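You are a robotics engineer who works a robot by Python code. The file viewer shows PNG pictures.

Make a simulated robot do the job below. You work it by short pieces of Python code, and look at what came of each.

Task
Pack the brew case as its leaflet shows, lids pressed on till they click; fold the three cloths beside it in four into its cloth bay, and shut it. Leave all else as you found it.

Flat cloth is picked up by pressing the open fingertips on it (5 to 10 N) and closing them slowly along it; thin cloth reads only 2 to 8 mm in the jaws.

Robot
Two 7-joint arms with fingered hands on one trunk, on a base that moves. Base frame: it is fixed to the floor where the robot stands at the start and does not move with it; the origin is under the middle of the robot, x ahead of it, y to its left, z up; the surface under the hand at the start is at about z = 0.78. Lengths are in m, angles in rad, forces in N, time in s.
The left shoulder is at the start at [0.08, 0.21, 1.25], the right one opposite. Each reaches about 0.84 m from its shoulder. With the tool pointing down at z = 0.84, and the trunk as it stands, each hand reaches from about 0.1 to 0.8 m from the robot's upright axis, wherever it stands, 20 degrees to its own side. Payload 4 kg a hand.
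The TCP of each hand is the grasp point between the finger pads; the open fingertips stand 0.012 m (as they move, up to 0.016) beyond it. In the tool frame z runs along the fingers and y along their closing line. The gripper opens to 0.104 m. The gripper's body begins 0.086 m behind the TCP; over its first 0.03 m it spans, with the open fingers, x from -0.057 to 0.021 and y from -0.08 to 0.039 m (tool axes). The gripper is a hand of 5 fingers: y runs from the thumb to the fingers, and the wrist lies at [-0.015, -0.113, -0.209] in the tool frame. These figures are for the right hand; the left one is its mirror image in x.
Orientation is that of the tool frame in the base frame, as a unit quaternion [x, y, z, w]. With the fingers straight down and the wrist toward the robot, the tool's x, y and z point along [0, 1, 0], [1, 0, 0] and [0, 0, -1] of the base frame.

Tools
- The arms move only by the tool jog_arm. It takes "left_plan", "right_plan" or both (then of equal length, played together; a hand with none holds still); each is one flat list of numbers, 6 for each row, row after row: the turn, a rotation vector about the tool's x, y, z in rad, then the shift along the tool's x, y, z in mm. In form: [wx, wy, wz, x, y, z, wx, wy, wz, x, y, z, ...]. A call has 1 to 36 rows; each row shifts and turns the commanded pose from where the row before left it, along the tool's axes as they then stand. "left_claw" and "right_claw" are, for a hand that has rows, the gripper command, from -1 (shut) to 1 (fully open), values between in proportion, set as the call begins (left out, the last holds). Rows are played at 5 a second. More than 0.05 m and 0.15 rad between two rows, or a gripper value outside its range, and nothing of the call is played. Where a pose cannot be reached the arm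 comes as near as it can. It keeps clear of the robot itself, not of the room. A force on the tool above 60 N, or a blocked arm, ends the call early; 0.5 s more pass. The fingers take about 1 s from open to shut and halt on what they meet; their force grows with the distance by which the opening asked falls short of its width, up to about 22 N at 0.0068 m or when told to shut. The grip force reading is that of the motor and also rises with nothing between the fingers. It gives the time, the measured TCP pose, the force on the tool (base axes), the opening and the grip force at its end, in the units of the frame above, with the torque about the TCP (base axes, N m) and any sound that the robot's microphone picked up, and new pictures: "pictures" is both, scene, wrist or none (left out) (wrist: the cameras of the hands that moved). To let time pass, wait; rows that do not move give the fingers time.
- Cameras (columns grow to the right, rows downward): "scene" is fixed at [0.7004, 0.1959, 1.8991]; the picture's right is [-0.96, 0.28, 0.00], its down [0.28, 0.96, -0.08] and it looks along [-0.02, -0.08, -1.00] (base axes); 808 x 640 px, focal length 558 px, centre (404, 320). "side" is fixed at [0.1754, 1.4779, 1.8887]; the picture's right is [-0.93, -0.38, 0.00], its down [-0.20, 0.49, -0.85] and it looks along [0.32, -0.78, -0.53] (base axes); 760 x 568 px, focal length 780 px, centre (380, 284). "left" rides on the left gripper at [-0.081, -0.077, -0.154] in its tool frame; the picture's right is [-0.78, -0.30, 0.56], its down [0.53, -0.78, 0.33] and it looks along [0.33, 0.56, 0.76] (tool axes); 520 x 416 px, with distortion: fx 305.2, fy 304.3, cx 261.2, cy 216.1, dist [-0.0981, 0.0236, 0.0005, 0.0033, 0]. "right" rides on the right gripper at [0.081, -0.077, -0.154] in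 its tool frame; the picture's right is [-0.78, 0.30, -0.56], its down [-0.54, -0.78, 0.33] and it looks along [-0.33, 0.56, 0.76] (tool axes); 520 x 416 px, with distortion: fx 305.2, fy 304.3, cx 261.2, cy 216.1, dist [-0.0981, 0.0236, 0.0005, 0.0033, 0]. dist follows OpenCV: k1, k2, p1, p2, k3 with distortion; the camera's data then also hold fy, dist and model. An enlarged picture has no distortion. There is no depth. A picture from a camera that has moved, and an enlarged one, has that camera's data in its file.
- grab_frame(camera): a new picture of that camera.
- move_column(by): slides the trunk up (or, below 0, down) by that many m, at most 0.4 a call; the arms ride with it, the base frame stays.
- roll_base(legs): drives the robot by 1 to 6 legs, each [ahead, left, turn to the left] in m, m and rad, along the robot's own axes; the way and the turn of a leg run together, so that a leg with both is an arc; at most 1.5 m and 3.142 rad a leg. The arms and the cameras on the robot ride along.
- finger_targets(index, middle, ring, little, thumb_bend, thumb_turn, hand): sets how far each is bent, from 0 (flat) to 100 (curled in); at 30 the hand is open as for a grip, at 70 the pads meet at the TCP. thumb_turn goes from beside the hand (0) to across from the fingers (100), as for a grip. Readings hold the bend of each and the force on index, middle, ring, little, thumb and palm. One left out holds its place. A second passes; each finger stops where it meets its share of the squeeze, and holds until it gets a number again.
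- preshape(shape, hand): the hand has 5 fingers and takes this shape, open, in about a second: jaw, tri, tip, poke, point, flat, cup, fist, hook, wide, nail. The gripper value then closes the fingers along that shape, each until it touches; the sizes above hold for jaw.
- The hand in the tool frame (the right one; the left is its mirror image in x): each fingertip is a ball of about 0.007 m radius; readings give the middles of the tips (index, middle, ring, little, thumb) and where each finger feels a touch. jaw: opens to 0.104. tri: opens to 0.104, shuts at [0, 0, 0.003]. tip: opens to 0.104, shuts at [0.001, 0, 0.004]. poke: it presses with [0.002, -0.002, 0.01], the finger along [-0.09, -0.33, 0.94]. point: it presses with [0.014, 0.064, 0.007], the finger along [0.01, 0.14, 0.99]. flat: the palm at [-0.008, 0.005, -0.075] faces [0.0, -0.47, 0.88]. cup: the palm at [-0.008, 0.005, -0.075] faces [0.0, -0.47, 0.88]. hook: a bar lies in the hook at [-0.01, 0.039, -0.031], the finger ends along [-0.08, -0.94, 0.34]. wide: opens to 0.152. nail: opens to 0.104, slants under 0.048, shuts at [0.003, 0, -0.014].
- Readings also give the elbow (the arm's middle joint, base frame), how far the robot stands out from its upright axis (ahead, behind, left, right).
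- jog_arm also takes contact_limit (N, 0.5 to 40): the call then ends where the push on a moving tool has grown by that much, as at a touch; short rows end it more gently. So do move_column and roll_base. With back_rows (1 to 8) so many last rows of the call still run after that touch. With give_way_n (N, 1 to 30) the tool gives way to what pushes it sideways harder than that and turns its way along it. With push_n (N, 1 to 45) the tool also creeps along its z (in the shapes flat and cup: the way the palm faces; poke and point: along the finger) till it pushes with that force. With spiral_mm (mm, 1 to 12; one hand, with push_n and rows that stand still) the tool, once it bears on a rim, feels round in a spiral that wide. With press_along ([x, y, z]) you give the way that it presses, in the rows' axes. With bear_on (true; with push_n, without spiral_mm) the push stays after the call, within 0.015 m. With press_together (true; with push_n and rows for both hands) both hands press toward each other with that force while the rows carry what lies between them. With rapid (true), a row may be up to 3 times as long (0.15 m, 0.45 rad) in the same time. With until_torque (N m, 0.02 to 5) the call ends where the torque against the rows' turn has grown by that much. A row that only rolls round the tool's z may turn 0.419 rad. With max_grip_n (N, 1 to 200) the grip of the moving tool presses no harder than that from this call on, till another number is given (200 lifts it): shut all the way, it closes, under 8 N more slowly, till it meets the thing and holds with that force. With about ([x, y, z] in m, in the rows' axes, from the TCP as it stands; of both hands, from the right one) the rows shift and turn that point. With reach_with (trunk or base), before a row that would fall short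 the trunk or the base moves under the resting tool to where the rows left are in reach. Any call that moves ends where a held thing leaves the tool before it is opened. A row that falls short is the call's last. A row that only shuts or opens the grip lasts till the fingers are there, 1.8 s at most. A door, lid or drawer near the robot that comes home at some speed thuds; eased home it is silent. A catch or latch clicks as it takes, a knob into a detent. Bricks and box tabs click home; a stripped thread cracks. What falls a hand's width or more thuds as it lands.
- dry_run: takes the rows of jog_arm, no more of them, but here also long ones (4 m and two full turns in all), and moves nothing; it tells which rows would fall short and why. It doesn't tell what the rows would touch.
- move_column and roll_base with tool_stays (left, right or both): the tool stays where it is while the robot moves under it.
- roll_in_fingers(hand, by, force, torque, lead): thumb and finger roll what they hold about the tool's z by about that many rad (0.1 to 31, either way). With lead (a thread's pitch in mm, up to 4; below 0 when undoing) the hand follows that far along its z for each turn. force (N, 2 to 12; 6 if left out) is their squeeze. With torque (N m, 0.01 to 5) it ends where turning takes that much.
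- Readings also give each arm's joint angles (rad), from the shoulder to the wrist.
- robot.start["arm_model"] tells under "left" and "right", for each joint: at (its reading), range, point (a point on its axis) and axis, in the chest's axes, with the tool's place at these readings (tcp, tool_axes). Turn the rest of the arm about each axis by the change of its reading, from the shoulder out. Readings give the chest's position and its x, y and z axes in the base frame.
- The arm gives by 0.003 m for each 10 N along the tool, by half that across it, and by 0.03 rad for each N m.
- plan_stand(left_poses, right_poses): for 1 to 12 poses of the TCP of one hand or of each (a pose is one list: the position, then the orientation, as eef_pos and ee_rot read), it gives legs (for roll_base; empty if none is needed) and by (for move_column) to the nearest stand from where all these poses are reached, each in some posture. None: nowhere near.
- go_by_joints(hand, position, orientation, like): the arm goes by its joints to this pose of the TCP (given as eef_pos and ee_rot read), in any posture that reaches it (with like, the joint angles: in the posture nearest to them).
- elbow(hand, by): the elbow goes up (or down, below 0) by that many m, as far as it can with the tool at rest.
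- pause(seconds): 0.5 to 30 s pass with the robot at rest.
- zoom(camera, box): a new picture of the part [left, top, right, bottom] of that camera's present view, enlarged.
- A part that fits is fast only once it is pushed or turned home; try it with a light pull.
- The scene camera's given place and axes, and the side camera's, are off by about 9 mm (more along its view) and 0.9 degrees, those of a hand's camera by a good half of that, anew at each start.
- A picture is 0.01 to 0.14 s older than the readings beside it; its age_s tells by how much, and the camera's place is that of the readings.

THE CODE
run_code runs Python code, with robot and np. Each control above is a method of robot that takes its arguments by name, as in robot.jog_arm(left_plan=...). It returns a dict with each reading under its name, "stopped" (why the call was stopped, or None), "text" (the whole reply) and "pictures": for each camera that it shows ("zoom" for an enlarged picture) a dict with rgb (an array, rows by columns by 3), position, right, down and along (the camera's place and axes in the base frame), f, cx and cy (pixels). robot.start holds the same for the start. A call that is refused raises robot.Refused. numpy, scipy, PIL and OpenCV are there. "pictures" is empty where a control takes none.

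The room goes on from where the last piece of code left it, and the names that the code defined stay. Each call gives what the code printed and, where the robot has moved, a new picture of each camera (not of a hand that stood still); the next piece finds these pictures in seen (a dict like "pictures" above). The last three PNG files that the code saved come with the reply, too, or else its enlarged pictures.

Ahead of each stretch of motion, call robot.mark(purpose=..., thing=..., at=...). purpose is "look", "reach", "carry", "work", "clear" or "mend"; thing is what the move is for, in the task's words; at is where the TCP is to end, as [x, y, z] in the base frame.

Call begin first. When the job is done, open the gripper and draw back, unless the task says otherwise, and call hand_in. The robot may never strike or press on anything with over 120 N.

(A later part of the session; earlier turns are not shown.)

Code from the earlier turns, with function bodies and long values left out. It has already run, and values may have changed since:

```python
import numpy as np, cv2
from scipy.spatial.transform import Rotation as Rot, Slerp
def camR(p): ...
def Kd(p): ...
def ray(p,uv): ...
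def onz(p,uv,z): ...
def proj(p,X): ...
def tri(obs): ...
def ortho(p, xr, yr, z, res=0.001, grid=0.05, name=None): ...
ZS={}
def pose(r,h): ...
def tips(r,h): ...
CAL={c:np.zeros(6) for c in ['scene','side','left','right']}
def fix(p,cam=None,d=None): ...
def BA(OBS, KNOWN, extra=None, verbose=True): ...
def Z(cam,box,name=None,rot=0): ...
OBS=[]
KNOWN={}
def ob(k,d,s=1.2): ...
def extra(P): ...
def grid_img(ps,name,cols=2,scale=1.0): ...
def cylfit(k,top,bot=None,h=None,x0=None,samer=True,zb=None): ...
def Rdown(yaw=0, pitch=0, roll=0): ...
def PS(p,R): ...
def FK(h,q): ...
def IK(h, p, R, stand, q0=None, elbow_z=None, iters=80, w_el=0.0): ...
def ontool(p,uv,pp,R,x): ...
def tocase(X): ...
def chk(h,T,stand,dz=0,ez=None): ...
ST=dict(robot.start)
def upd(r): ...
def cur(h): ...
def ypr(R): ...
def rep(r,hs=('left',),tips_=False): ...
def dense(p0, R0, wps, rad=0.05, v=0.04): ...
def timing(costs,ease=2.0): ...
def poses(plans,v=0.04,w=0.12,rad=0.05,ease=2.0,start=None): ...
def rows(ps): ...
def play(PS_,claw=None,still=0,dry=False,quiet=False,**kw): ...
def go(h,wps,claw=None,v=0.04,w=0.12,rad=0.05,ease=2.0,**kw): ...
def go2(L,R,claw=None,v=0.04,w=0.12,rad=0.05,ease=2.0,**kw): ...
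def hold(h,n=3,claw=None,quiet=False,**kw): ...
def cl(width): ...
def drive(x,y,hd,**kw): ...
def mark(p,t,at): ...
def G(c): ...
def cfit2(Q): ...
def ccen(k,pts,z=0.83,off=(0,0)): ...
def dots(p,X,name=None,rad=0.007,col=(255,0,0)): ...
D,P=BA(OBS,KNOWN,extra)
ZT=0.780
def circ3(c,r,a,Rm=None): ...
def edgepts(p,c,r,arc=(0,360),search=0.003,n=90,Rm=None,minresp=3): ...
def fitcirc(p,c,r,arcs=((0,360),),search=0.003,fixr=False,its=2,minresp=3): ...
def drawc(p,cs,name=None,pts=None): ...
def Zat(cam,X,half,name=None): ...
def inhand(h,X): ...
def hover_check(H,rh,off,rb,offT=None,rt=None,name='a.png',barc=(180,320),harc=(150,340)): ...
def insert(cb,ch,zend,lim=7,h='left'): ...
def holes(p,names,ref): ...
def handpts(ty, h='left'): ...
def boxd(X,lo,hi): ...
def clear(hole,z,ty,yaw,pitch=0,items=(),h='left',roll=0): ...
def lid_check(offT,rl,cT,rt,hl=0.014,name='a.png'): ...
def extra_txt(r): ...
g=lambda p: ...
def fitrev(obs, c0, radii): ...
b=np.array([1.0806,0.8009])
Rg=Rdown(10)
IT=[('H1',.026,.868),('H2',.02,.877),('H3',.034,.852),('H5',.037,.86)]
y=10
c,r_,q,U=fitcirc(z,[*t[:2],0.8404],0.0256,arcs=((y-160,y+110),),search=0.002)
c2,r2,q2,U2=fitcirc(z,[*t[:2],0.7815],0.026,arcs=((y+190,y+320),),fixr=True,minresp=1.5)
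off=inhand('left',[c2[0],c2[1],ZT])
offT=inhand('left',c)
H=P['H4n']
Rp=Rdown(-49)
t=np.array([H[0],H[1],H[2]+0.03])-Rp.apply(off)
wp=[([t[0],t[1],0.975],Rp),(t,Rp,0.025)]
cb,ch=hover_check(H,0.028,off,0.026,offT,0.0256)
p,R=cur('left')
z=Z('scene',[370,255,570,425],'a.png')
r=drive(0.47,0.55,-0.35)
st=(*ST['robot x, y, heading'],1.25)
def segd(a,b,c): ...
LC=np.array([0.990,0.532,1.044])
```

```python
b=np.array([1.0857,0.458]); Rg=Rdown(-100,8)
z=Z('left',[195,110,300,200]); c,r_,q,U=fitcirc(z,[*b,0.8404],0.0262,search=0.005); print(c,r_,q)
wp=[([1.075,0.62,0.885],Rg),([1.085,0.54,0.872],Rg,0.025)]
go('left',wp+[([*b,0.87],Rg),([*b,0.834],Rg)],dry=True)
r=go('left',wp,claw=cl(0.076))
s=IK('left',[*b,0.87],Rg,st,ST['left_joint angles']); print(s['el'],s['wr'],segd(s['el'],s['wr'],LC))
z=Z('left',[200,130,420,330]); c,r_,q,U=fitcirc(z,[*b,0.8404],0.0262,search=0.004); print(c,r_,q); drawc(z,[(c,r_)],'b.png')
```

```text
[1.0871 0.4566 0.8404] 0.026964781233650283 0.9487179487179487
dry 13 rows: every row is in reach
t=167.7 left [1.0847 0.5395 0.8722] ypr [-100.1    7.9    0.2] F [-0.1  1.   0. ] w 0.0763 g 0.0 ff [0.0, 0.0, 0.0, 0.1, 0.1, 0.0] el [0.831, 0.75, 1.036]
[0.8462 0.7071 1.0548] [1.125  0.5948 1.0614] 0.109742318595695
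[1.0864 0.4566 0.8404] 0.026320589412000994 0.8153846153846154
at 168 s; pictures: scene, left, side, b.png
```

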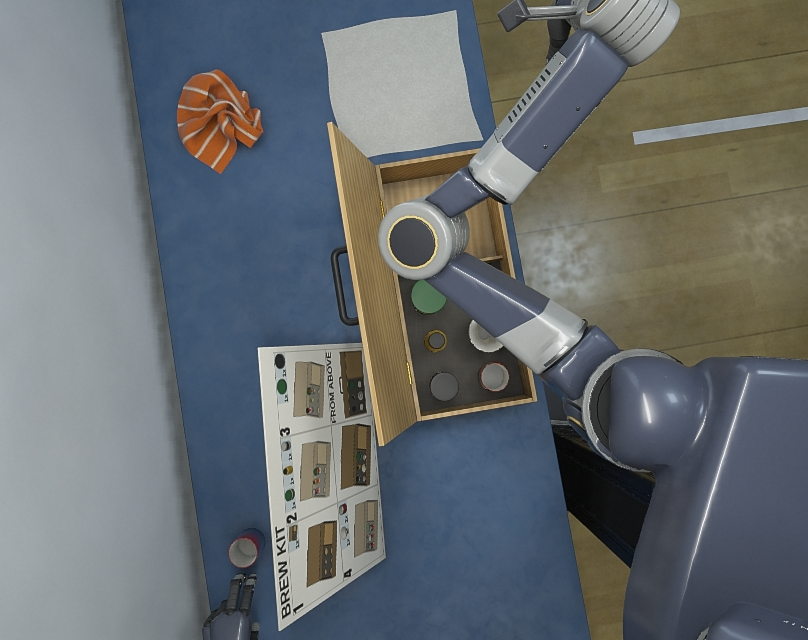

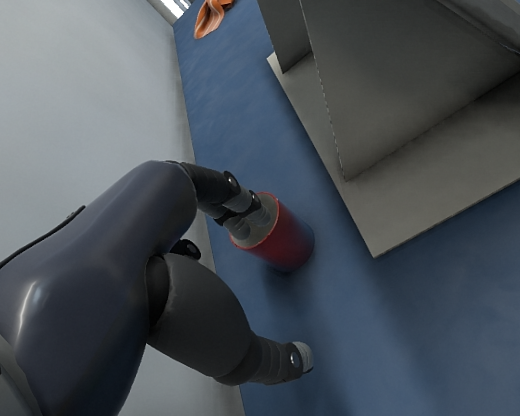

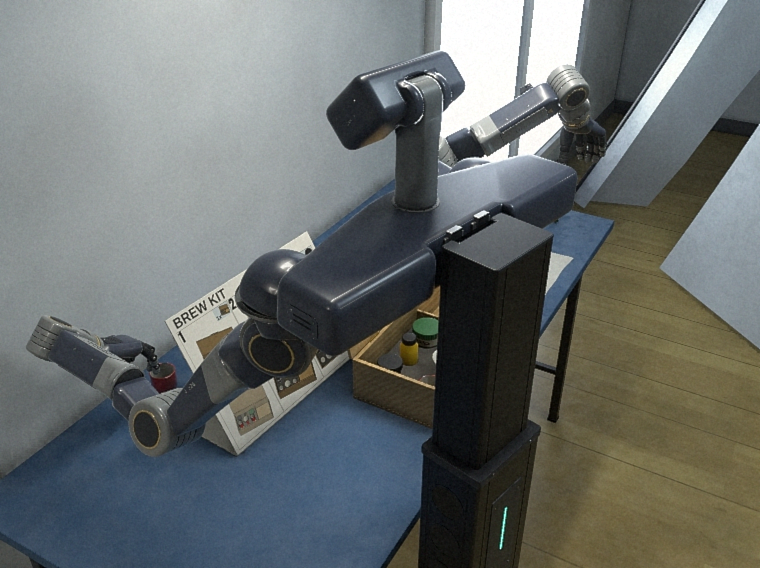

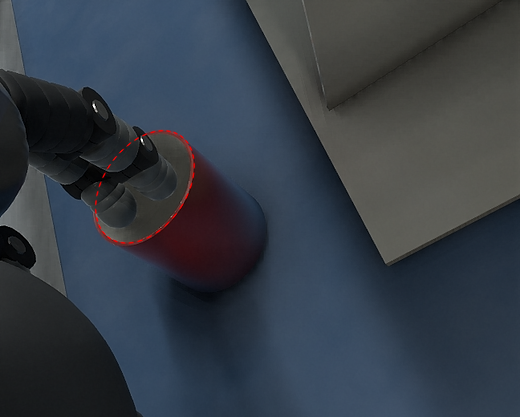

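```python
t=np.array([1.0861,0.4577,0.831])
r=go('left',[([t[0],t[1],0.870],Rg,0.02,0.008),(t,Rg,0.012)],ease=1.5)
assert not r['stopped'] and np.linalg.norm(cur('left')[0]-t)<0.003
r=hold('left',1,claw=-1,max_grip_n=10,quiet=True)
if ST['left_grip_force']<7: r=hold('left',3,quiet=True)
rep(r,tips_=True)
z=Z('left',[200,190,420,400]); y=-100
c,r_,q,U=fitcirc(z,[*t[:2],0.8404],0.0256,arcs=((y-160,y+110),),search=0.002); print(c,r_,q)
c2,r2,q2,U2=fitcirc(z,[*t[:2],0.7815],0.026,arcs=((y+180,y+310),),fixr=True,minresp=1.5); print(c2,q2); drawc(z,[(c,r_),(c2,r2)],'b.png',np.r_[U,U2])
off=inhand('left',[c2[0],c2[1],ZT]); offT=inhand('left',c); print(off,offT)
```

```text
t=169.7 left [1.0868 0.458  0.831 ] ypr [-99.9   8.   -0.2] F [ 0.6 -1.7 -0.9] w 0.0763 g 0.0 ff [0.0, 0.0, 0.0, 0.0, 0.0, 0.0] el [0.8439, 0.703, 1.047]
  * left_mean force [0.26, -1.73, -0.99]
  * right_mean force [0.84, 1.73, -2.44]
t=171.4 left [1.0869 0.4582 0.8311] ypr [-99.9   8.   -0.1] F [ 0.1 -1.2 -1.4] w 0.0471 g 9.9 ff [2.5, 3.6, 0.1, 0.0, 5.9, 0.0] el [0.8439, 0.703, 1.047]
   tips [[-0.0082, 0.0293, 0.004], [0.009, 0.0294, 0.0042], [0.0245, -0.0066, -0.057], [0.036, -0.0081, -0.0628], [-0.0001, -0.0325, 0.0025]] bend [52.0, 53.0, 96.0, 97.0, 52.0, 100.0] q [0.26, 0.888, -0.442, 0.585, 1.136, -1.354, -1.552]
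[1.0871 0.4582 0.8404] 0.026055447464948974 0.7021276595744681
[1.0864 0.4594 0.7815] 0.7241379310344828
[-0.0006 -0.0082  0.0505] [ 0.0002  0.0013 -0.0092]
at 171 s; pictures: scene, left, side, b.png
```

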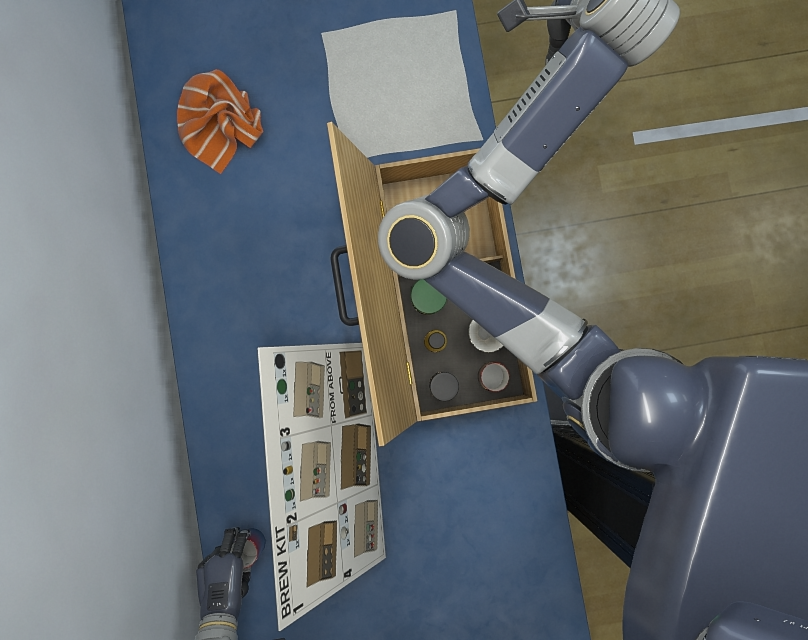

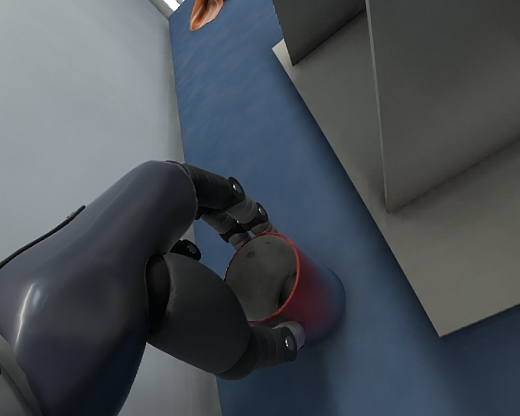

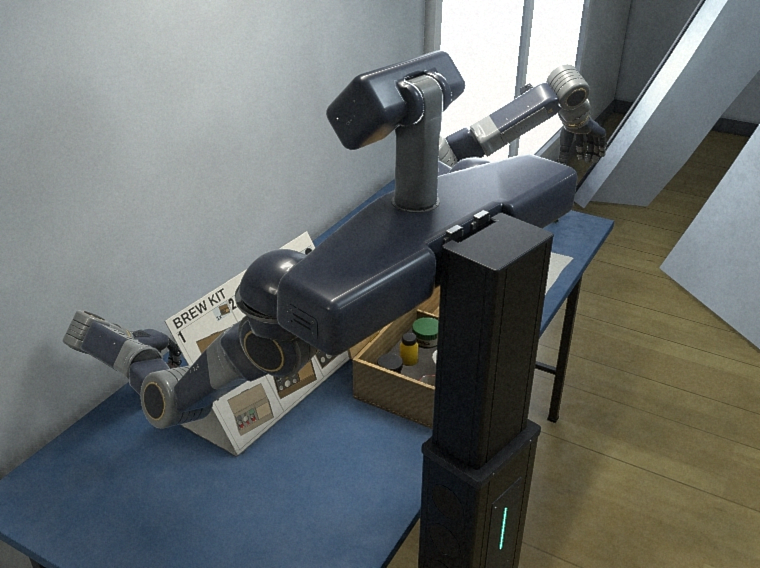

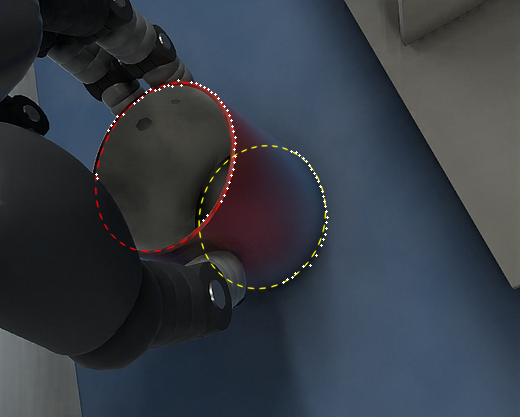

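```python
H=P['H6n']; mark('carry','second cup',[H[0],H[1],0.84])
p,R=cur('left')
r=go('left',[([p[0],p[1]+0.005,0.858],None,0.015,0.015),([1.075,0.64,0.875],None,0.03),([0.93,0.71,0.985],Rdown(-70,8))],rad=0.06)
r=drive(0.16,0.10,0.0); rep(r)
Rp=Rdown(-54,8); t=np.array([H[0],H[1],H[2]+0.045])-Rp.apply(off)
wp=[([t[0],t[1],0.98],Rp),(t,Rp,0.025)]
go('left',wp,dry=True)
r=go('left',wp,rad=0.04)
cb,ch=hover_check(H,0.028,off,0.026,offT,0.0256)
```

```text
t=174.9 left [0.9298 0.7098 0.9847] ypr [-70.1   8.2  -0.2] F [ 1.8 -0.7 -4.7] w 0.046 g 9.9 ff [4.5, 4.7, 0.0, 0.0, 9.1, 0.0] el [0.684, 0.8, 0.967]
base [0.1685, 0.1031, 0.004] None
t=177.9 left [0.5338 0.4114 0.9854] ypr [-49.6   8.2  -0.1] F [ 1.1 -1.  -2.9] w 0.046 g 9.9 ff [4.5, 4.7, 0.0, 0.0, 9.1, 0.0] el [0.273, 0.411, 0.968]
dry 12 rows: every row is in reach
t=180.9 left [0.5251 0.116  0.9091] ypr [-53.8   8.   -0.2] F [ 1.9 -0.9 -0.6] w 0.046 g 10.2 ff [4.5, 4.8, 0.0, 0.1, 9.1, 0.0] el [0.195, 0.292, 0.954]
   off target left [ 0.9  1.5 -0.4]
bottom [0.5248 0.115  0.859 ] (pred [0.5238 0.1164 0.858 ] ) 0.91 hole [0.5239 0.1156 0.8134] (pred [0.5231 0.115  0.8134] ) 0.89
top [0.5276 0.1159 0.9184] (pred [0.5252 0.1161 0.9184] ) 0.79
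at 181 s; pictures: scene, right, left, side, a.png
```

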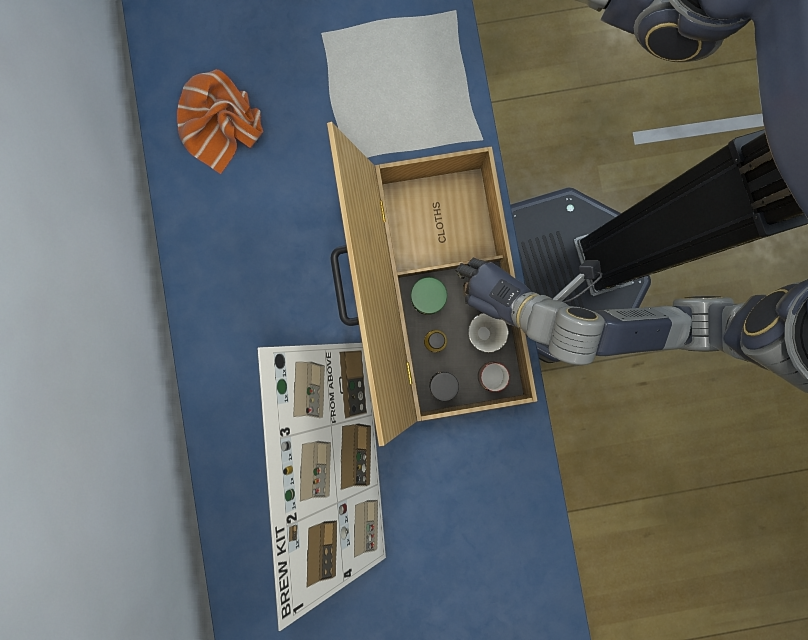

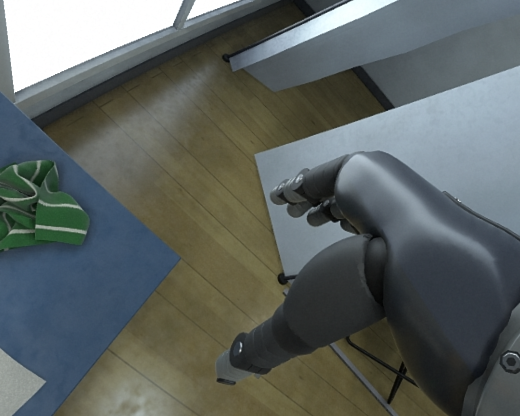

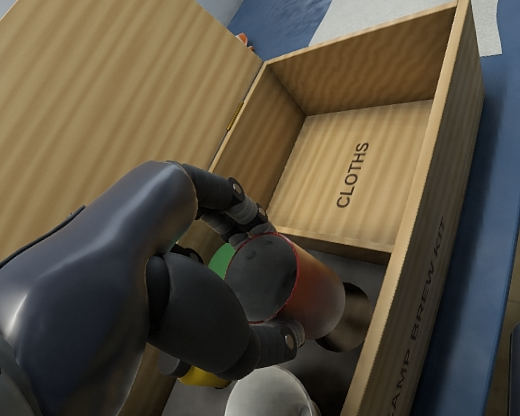

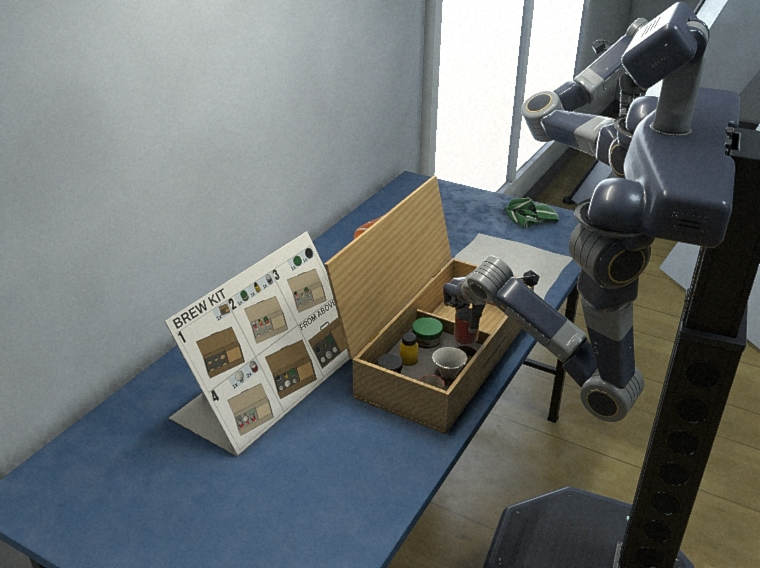

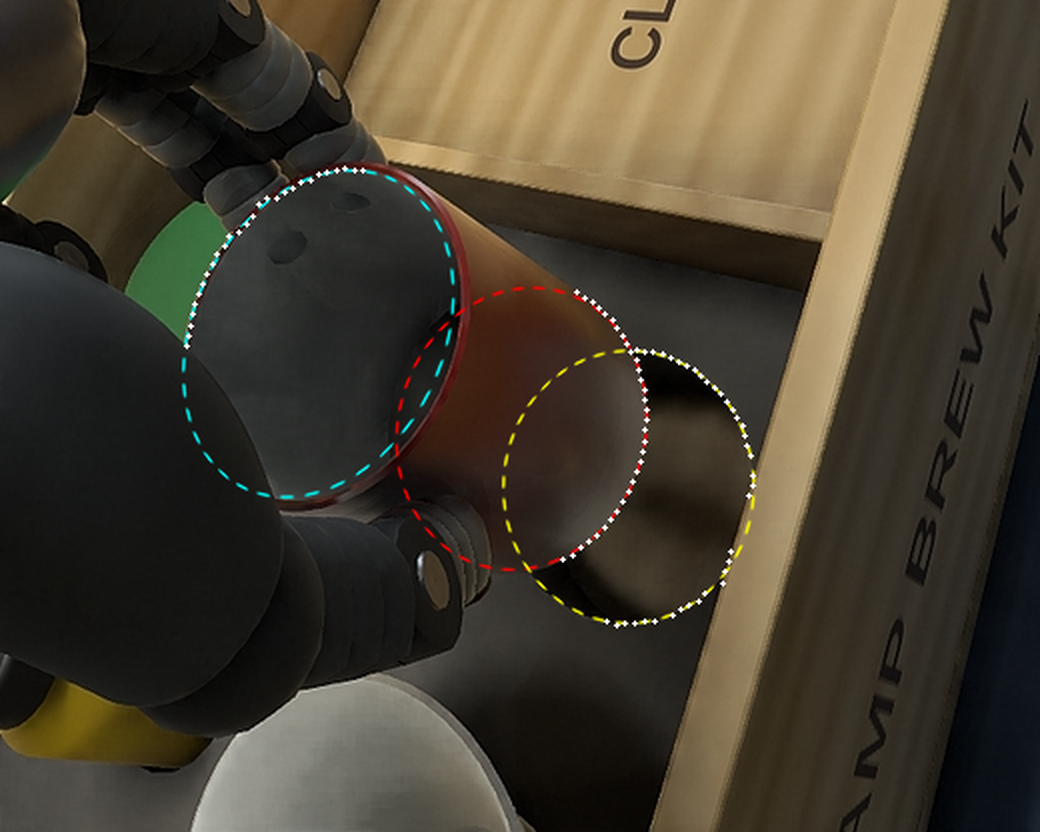

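```python
r=insert(cb,ch,0.8395,lim=6)
assert cur('left')[0][2]<0.843
mark('clear','second cup',[0.53,0.11,0.97])
r=hold('left',1,claw=cl(0.059),quiet=True)
p,R=cur('left')
r=go('left',[([p[0],p[1],0.93],None,0.03),([0.55,0.18,1.02],Rdown(-35,15))],rad=0.04)
z=Z('side',[350,290,510,410],'a.png')
```

```text
t=184.1 left [0.5242 0.117  0.8397] ypr [-53.8   8.1  -0.4] F [-3.3  2.4  2.1] w 0.0453 g 10.1 ff [4.7, 5.4, 0.0, 0.0, 9.7, 0.1] el [0.159, 0.259, 0.967]
t=187.6 left [0.5488 0.1794 1.0198] ypr [-35.  15.  -0.] F [-1.6 -1.5 -0.9] w 0.0583 g 0.0 ff [0.0, 0.0, 0.0, 0.0, 0.1, 0.0] el [0.252, 0.341, 0.951]
at 188 s; pictures: scene, left, side, a.png
```

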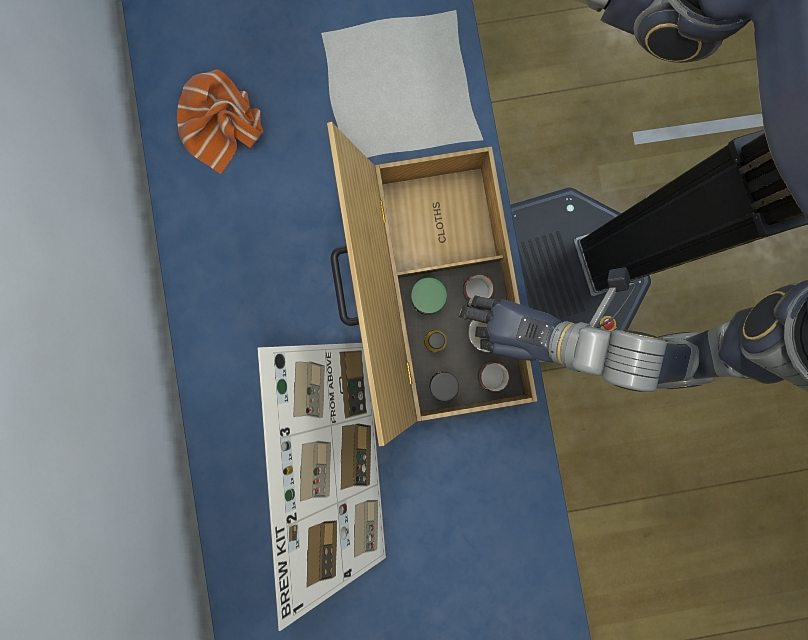

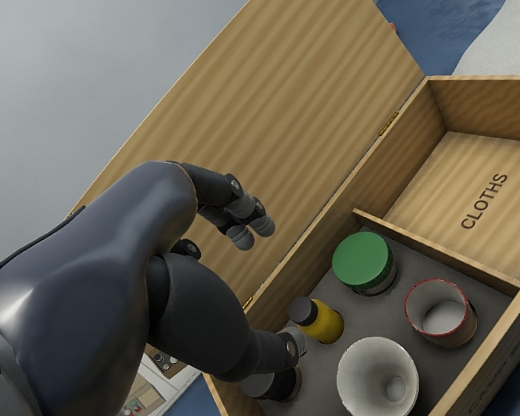

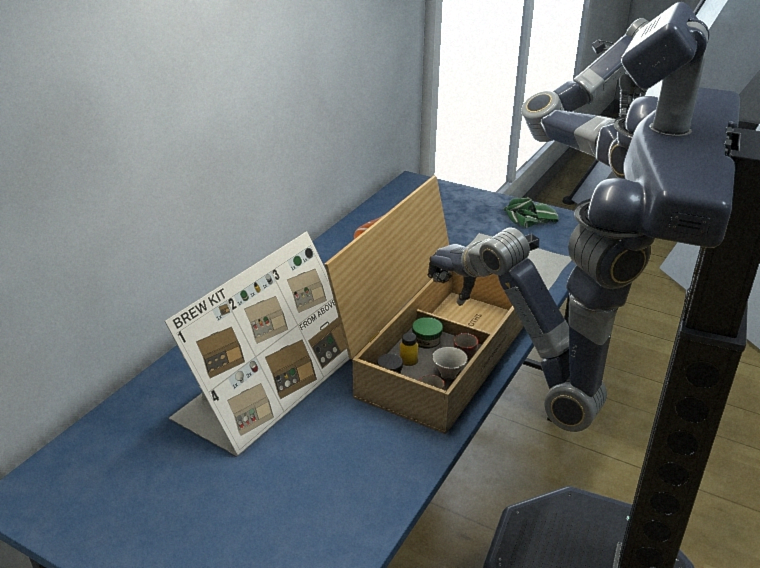

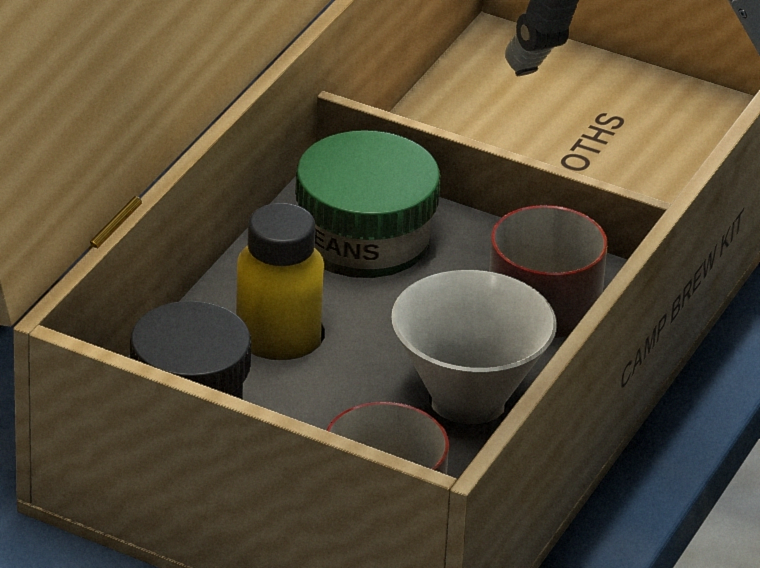

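```python
ZS['sc_w2']=Z('scene',[305,0,505,165],'a.png')
f=1/1.5
ob('r6_a',dict(wc2=(238*f,278*f),wc3=(483*f,41*f),wc4=(693*f,236*f),wc1=(545*f,508*f)),1.0)
ob('r2_a',dict(wc4=(198,374)),1.0)
im=ZS['sc_w2']['rgb'].astype(int); m=(im.min(2)>130)&(np.abs(im[...,0]-im[...,2])<25); m[:,680:]&=False if False else True
ys,xs=np.nonzero(m[:200,450:640]); k=np.argmax(xs-ys); print(xs[k]+450,ys[k])
ob('sc_w2',dict(wc4=(xs[k]+451,ys[k]),wc3=(80,128),wc1=(708,543)))
def extra2(P): return extra(P)+[(P[k][2]-0.7812)/0.0007 for k in ['wc1','wc2','wc3','wc4']]
Pold=dict(P); CALold={k:v.copy() for k,v in CAL.items()}
D,P2=BA(OBS,KNOWN,extra2); CAL.update(D)
for n in ['wc1','wc2','wc3','wc4','H1','H3','tFR','lidR']: print(n,P2[n],P.get(n))
W=np.array([P2['wc%d'%i] for i in (1,2,3,4)]); print(np.linalg.norm(W-np.roll(W,1,0),axis=1))
ortho(fix(ZS['r6_a']),(0.33,0.78),(-0.56,-0.1),0.7812,0.0006,0.05,'b.png');
```

```text
601 40
scene [ 0.0009 -0.0024  0.0018 -0.0222  0.0034  0.0131]
side [ 0.0056  0.0008  0.0032 -0.0066 -0.0017 -0.0064]
left [-0.0031 -0.0005  0.0074  0.013  -0.0038  0.0021]
right [-0.0023  0.0029 -0.0004  0.0015 -0.002   0.0033]
rms 0.5603962680681283
wc1 [ 0.4143 -0.177   0.7812] [ 0.4125 -0.1798  0.7773]
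wc2 [ 0.6961 -0.21    0.7811] [ 0.6948 -0.2128  0.7773]
wc3 [ 0.668  -0.4895  0.7812] [ 0.6685 -0.4726  0.813 ]
wc4 [ 0.387  -0.4558  0.7813] None
H1 [0.6397 0.2715 0.8143] [0.6394 0.2709 0.8134]
H3 [0.6185 0.1035 0.8142] [0.6182 0.1026 0.8134]
tFR [ 0.3156 -0.726   0.7812] [ 0.314  -0.7238  0.7824]
lidR [ 0.7003 -0.1613  1.0982] [ 0.7002 -0.1627  1.0975]
[0.2801 0.2837 0.2809 0.283 ]
at 188 s; pictures: a.png, b.png
```

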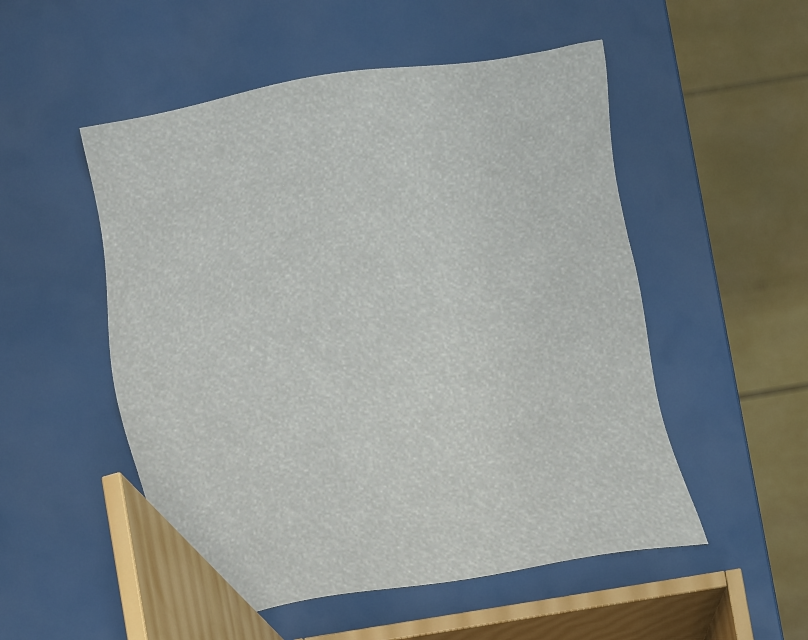

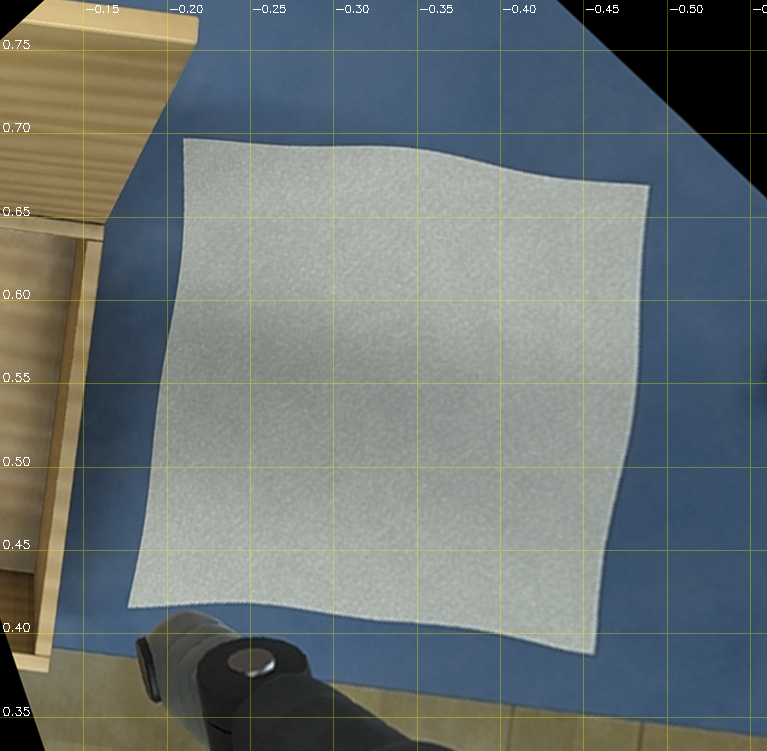

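```python
PL=np.array([0.5545,-0.224]); PR=np.array([0.5305,-0.451])
def rel(p,stand=None):
    x,y,h=stand or ST['robot x, y, heading']; return Rot.from_euler('z',h).apply(p)+[x,y,0]
Lw=[(rel([0.385,0.125,1.01]),Rdown(-3,5))]
Rw=[(rel([0.33,-0.45,1.11]),Rdown(-45,5)),(rel([0.385,-0.125,1.01]),Rdown(3,5))]
go2(Lw,Rw,dry=True,rad=0.15)
mark('reach','white cloth',[*PR,0.79])
r=go2(Lw,Rw,rad=0.15,claw=dict(left=cl(0.05),right=cl(0.05)))
r=drive(0.08,-0.29,-0.11)
r=upd(robot.preshape(shape='tri',hand='right')); rep(r,('left','right'),True)
RL_=Rdown(-8,1.5); RR_=Rdown(-4,1.5)
Lw=[([*PL,0.90],RL_),([*PL,0.80],RL_,0.025)]; Rw=[([*PR,0.90],RR_),([*PR,0.80],RR_,0.025)]
go2(Lw,Rw,dry=True)
```

```text
dry 19 rows: every row is in reach
t=192.5 left [0.553  0.2299 1.0103] ypr [-3.2  5.4 -0.1] F [-1.  -1.4 -1.4] w 0.0497 g 0.1 ff [0.0, 0.1, 0.0, 0.1, 0.1, 0.0] el [0.297, 0.365, 0.959]
t=192.5 right [ 0.5535 -0.0218  1.0107] ypr [3.  4.8 0.3] F [-2.1 -1.  -0.6] w 0.0499 g 0.1 ff [0.0, 0.0, 0.0, 0.0, 0.1, 0.0] el [0.224, 0.134, 1.072]
   off target left [0.2 1.7 0.3]
base [0.0764, -0.2889, -0.11] None
t=196.0 left [ 0.4755 -0.2019  1.0106] ypr [-9.6  5.5 -0.1] F [-1.5 -0.3 -2.4] w 0.0497 g 0.1 ff [0.0, 0.0, 0.0, 0.1, 0.0, 0.0] el [0.236, -0.039, 0.959]
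   tips [[-0.0089, 0.0323, 0.0036], [0.009, 0.0316, 0.0041], [0.0256, -0.0072, -0.0551], [0.0364, -0.008, -0.0621], [0.0003, -0.0331, 0.0032]] bend [51.0, 51.0, 95.0, 96.0, 52.0, 100.0] q [0.572, 0.283, -0.974, 2.367, -0.042, -1.833, 0.386]
t=196.0 right [ 0.448  -0.4526  1.0108] ypr [-3.2  5.2 -0.2] F [ 0.3  1.2 -1.1] w 0.0953 g 0.1 ff [0.0, 0.0, 0.0, 0.0, 0.0, 0.0] el [0.135, -0.262, 1.07]
   tips [[0.009, 0.0574, 0.0028], [-0.0091, 0.0578, 0.0041], [-0.0249, -0.0075, -0.0532], [-0.0371, -0.0094, -0.0578], [-0.0001, -0.0588, 0.0019]] bend [31.0, 31.0, 94.0, 94.0, 34.0, 98.0] q [-1.585, 0.93, 1.55, 2.36, -0.641, -1.433, -0.637]
dry 10 rows: every row is in reach
at 196 s; pictures: scene, right, left, side
```

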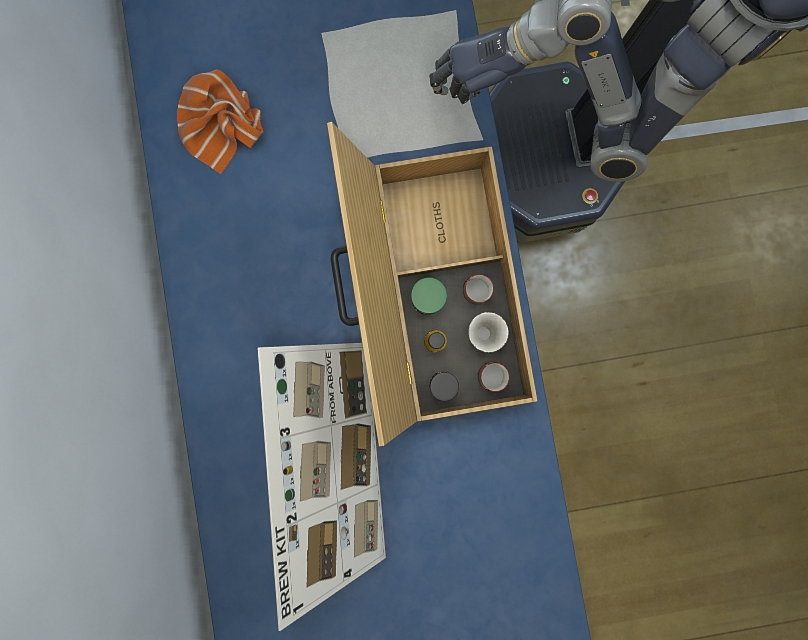

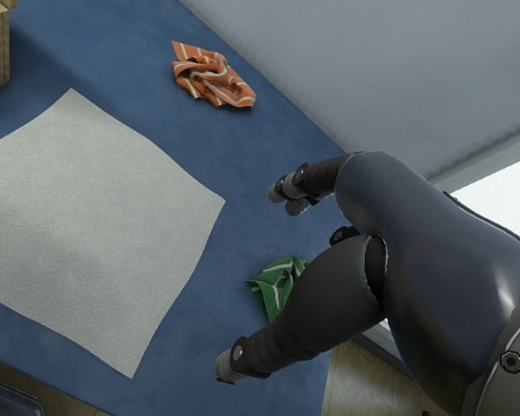

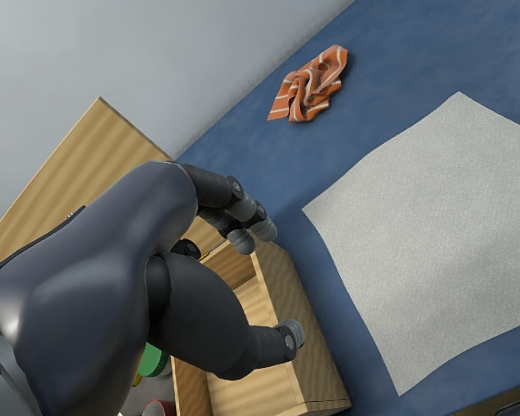

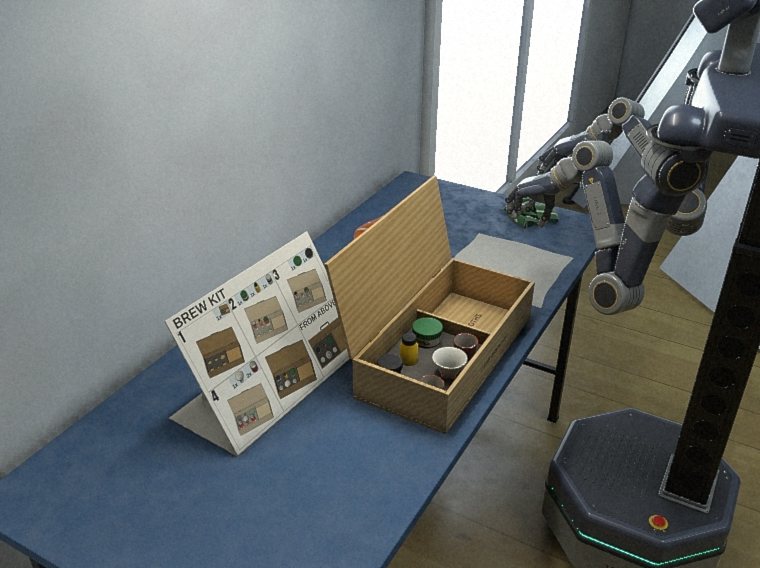

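```python
r=go2(Lw,Rw,claw=dict(left=cl(0.045),right=cl(0.045)))
r=go2([([*PL,0.7925],RL_,0.006)],[([*PR,0.7925],RR_,0.006)],ease=0.5,quiet=True)
r=hold(['left','right'],5,push_n=6); 
print(ST['left_fingertips'],ST['right_fingertips'])
```

```text
t=201.1 left [ 0.5541 -0.2245  0.8004] ypr [-7.9  1.5  0.1] F [ 0.5  0.8 -0.5] w 0.0438 g 0.0 ff [0.1, 0.0, 0.0, 0.0, 0.0, 0.1] el [0.167, -0.074, 0.95]
t=201.1 right [ 0.5307 -0.4491  0.8007] ypr [-4.   1.6  0.1] F [-1.  -0.4 -2.2] w 0.0447 g 0.0 ff [0.0, 0.1, 0.0, 0.1, 0.0, 0.0] el [0.147, -0.31, 1.021]
   off target right [0.2 1.9 0.7]
  * left_mean force [-1.61, -0.81, 5.29]
  * right_mean force [0.42, 0.77, 5.18]
t=203.3 left [ 0.5548 -0.2244  0.7925] ypr [-7.9  1.3 -0.1] F [-1.7 -1.4  5.3] w 0.0447 g 0.0 ff [0.1, 0.0, 0.0, 0.0, 0.0, 0.1] el [0.168, -0.073, 0.95]
t=203.3 right [ 0.5308 -0.4507  0.7925] ypr [-4.1  1.3  0. ] F [1.3 0.7 6. ] w 0.0451 g 0.0 ff [0.0, 0.0, 0.0, 0.0, 0.1, 0.1] el [0.149, -0.313, 1.019]
[[-0.0089, 0.0296, 0.0034], [0.0088, 0.0289, 0.004], [0.0245, -0.0068, -0.0561], [0.0368, -0.0074, -0.0618], [-0.0005, -0.0307, 0.0031]] [[0.0087, 0.0288, 0.0034], [-0.0092, 0.0301, 0.0045], [-0.0252, -0.0071, -0.0546], [-0.037, -0.0076, -0.0618], [0.0, -0.0303, 0.0031]]
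at 203 s; pictures: scene, right, left, side
```

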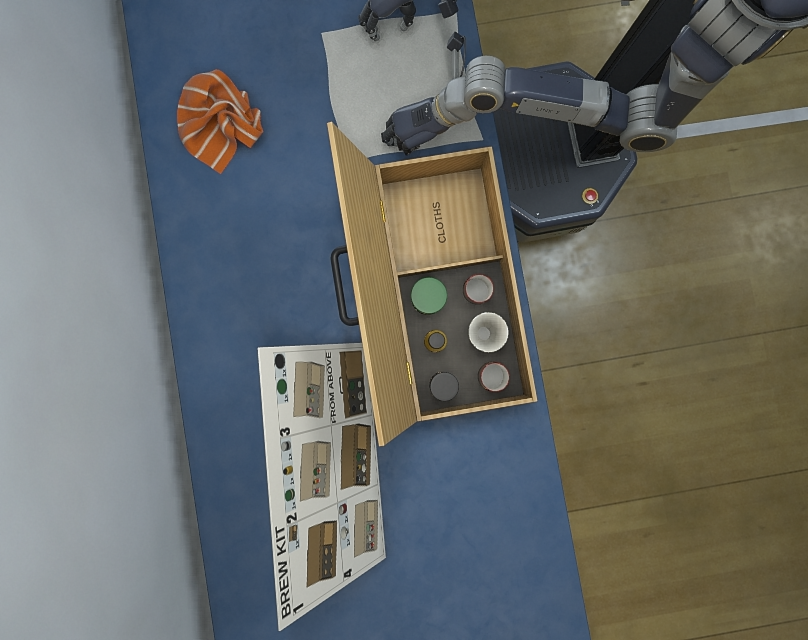

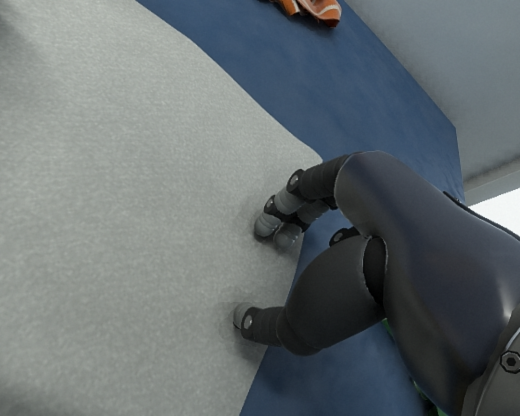

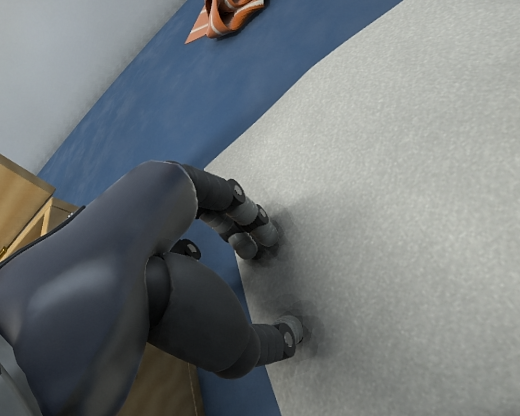

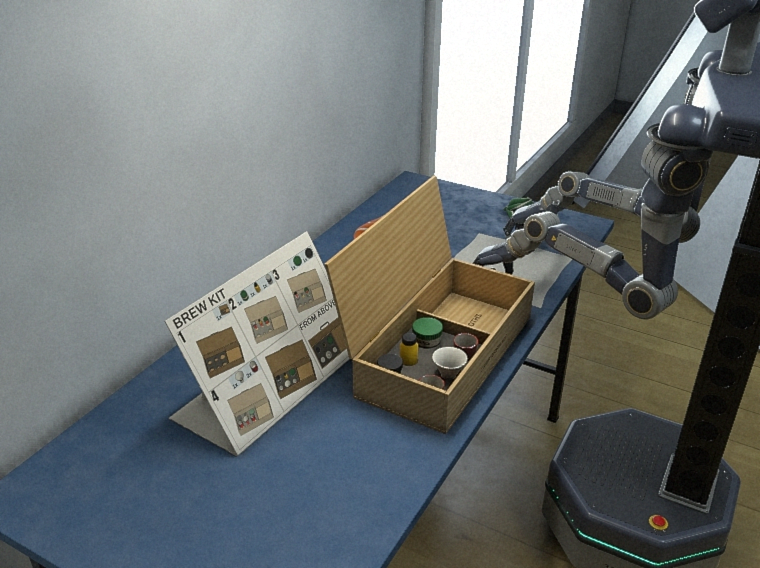

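```python
mark('work','white cloth',[*PR,0.793])
r=hold(['left','right'],10,claw=-1,push_n=6,max_grip_n=7)
print(ST['left_fingertips'],ST['right_fingertips'])
def HZ(name='a.png'):
    a=Z('left',[150,170,400,400]); b=Z('right',[120,170,370,400]); grid_img([a,b],name,scale=1.4); return a,b
HZ();
```

```text
* left_mean force [-4.47, 0.29, 5.58]
  * right_mean force [-2.71, 1.21, 5.77]
t=207.4 left [ 0.5545 -0.2243  0.7929] ypr [-7.9  1.6  0.1] F [-4.9  0.4  5.5] w 0.0 g 6.6 ff [0.0, 0.1, 0.1, 0.0, 0.1, 0.1] el [0.167, -0.074, 0.95]
t=207.4 right [ 0.5298 -0.4506  0.7927] ypr [-4.   1.5  0.1] F [-2.2  2.1  5.2] w 0.0 g 6.3 ff [0.1, 0.0, 0.1, 0.0, 0.0, 0.0] el [0.148, -0.313, 1.018]
[[-0.0106, -0.0001, 0.0037], [0.0074, 0.0006, 0.0048], [0.0256, -0.005, -0.065], [0.0372, -0.0052, -0.0708], [0.0, -0.006, 0.0035]] [[0.0091, -0.0009, 0.0031], [-0.0098, -0.0008, 0.0038], [-0.025, -0.0037, -0.0657], [-0.0373, -0.0054, -0.0704], [0.0005, -0.0071, 0.004]]
at 207 s; pictures: scene, right, left, side, a.png
```

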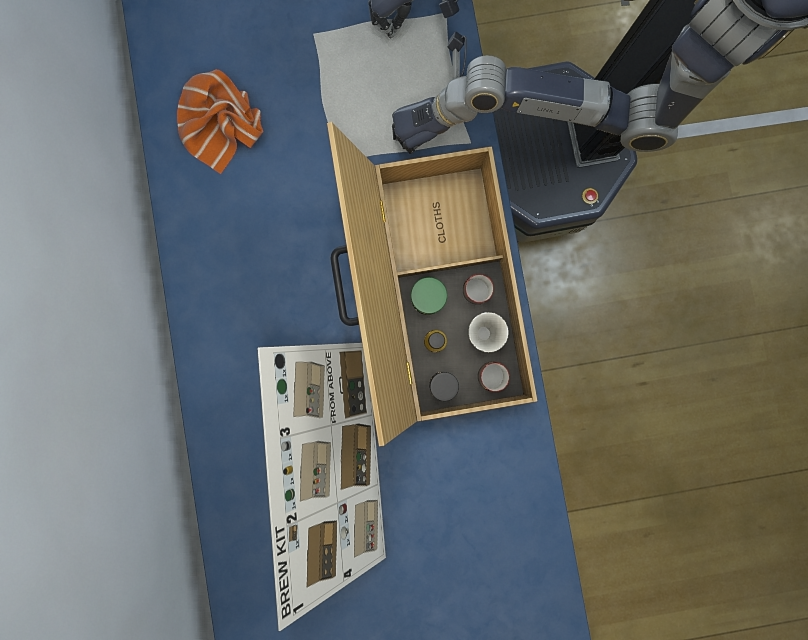

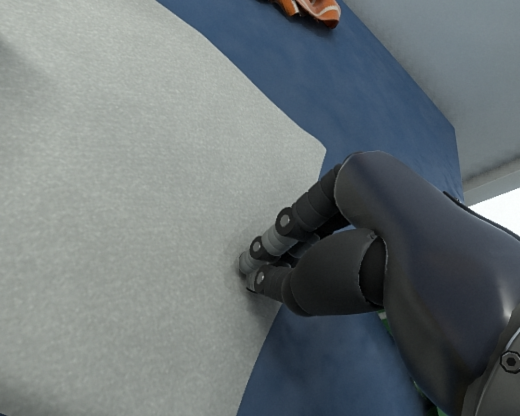

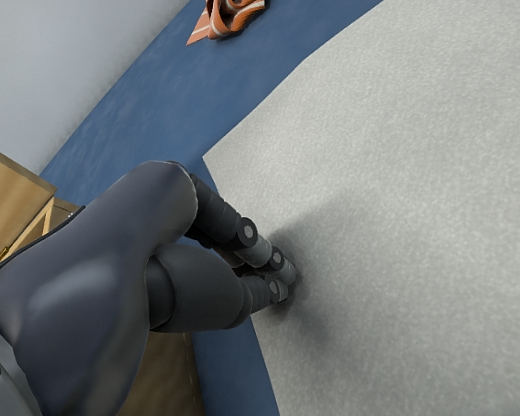

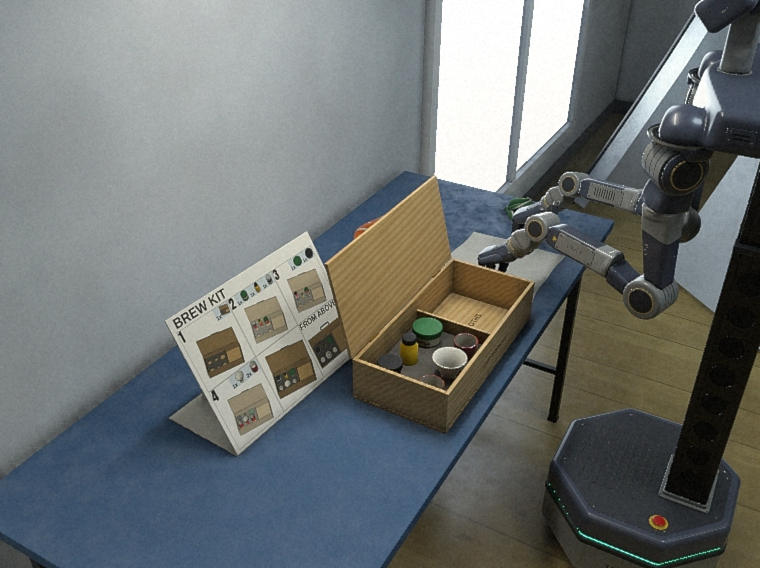

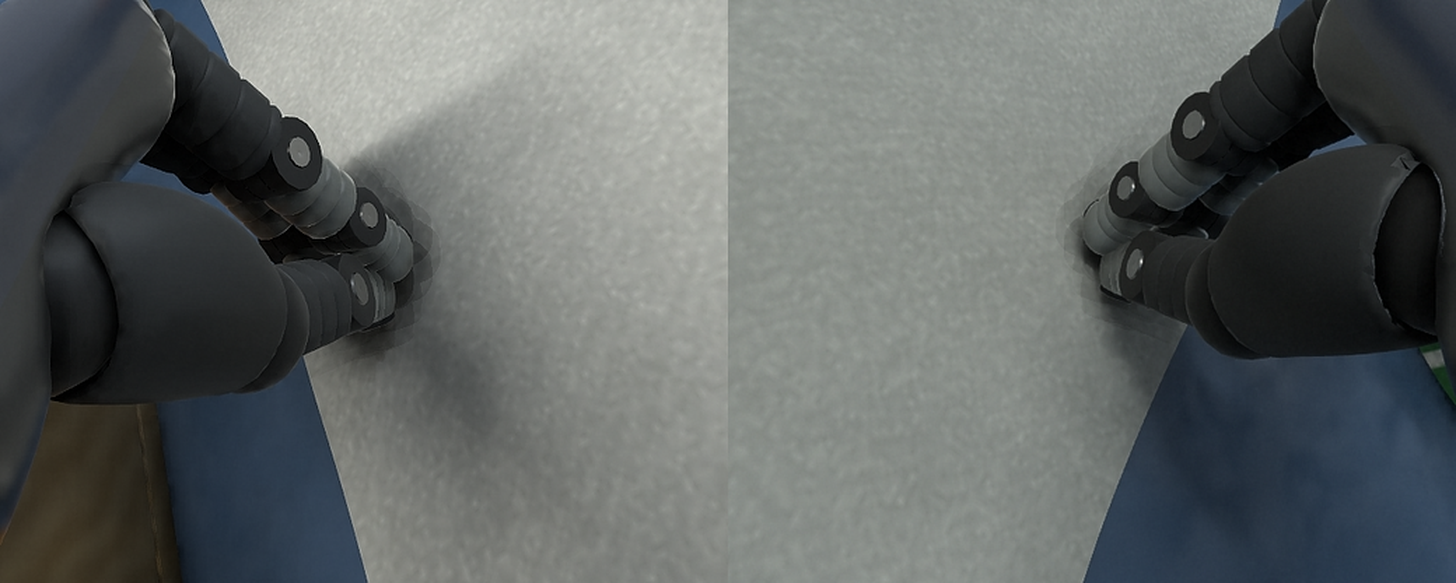

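```python
def up(h,dz): p,R=cur(h); return [(p+[0,0,dz],None)]
r=go2(up('left',0.022),up('right',0.022),v=0.012,ease=1)
HZ(); Z('scene',[300,0,500,165],'b.png')
```

```text
t=208.5 left [ 0.5549 -0.2243  0.8105] ypr [-7.9  1.5  0.1] F [ 0.9  0.  -1.5] w 0.0 g 7.4 ff [0.1, 0.0, 0.1, 0.0, 0.0, 0.0] el [0.171, -0.071, 0.95]
t=208.5 right [ 0.5309 -0.4514  0.8105] ypr [-4.   1.4  0.1] F [-0.9  0.2 -3. ] w 0.0 g 7.3 ff [0.1, 0.1, 0.2, 0.0, 0.0, 0.0] el [0.149, -0.309, 1.022]
   off target left [ 0.4  0.  -4.4]
   off target right [ 1.1 -0.8 -4.2]
at 209 s; pictures: scene, right, left, side, a.png, b.png
```

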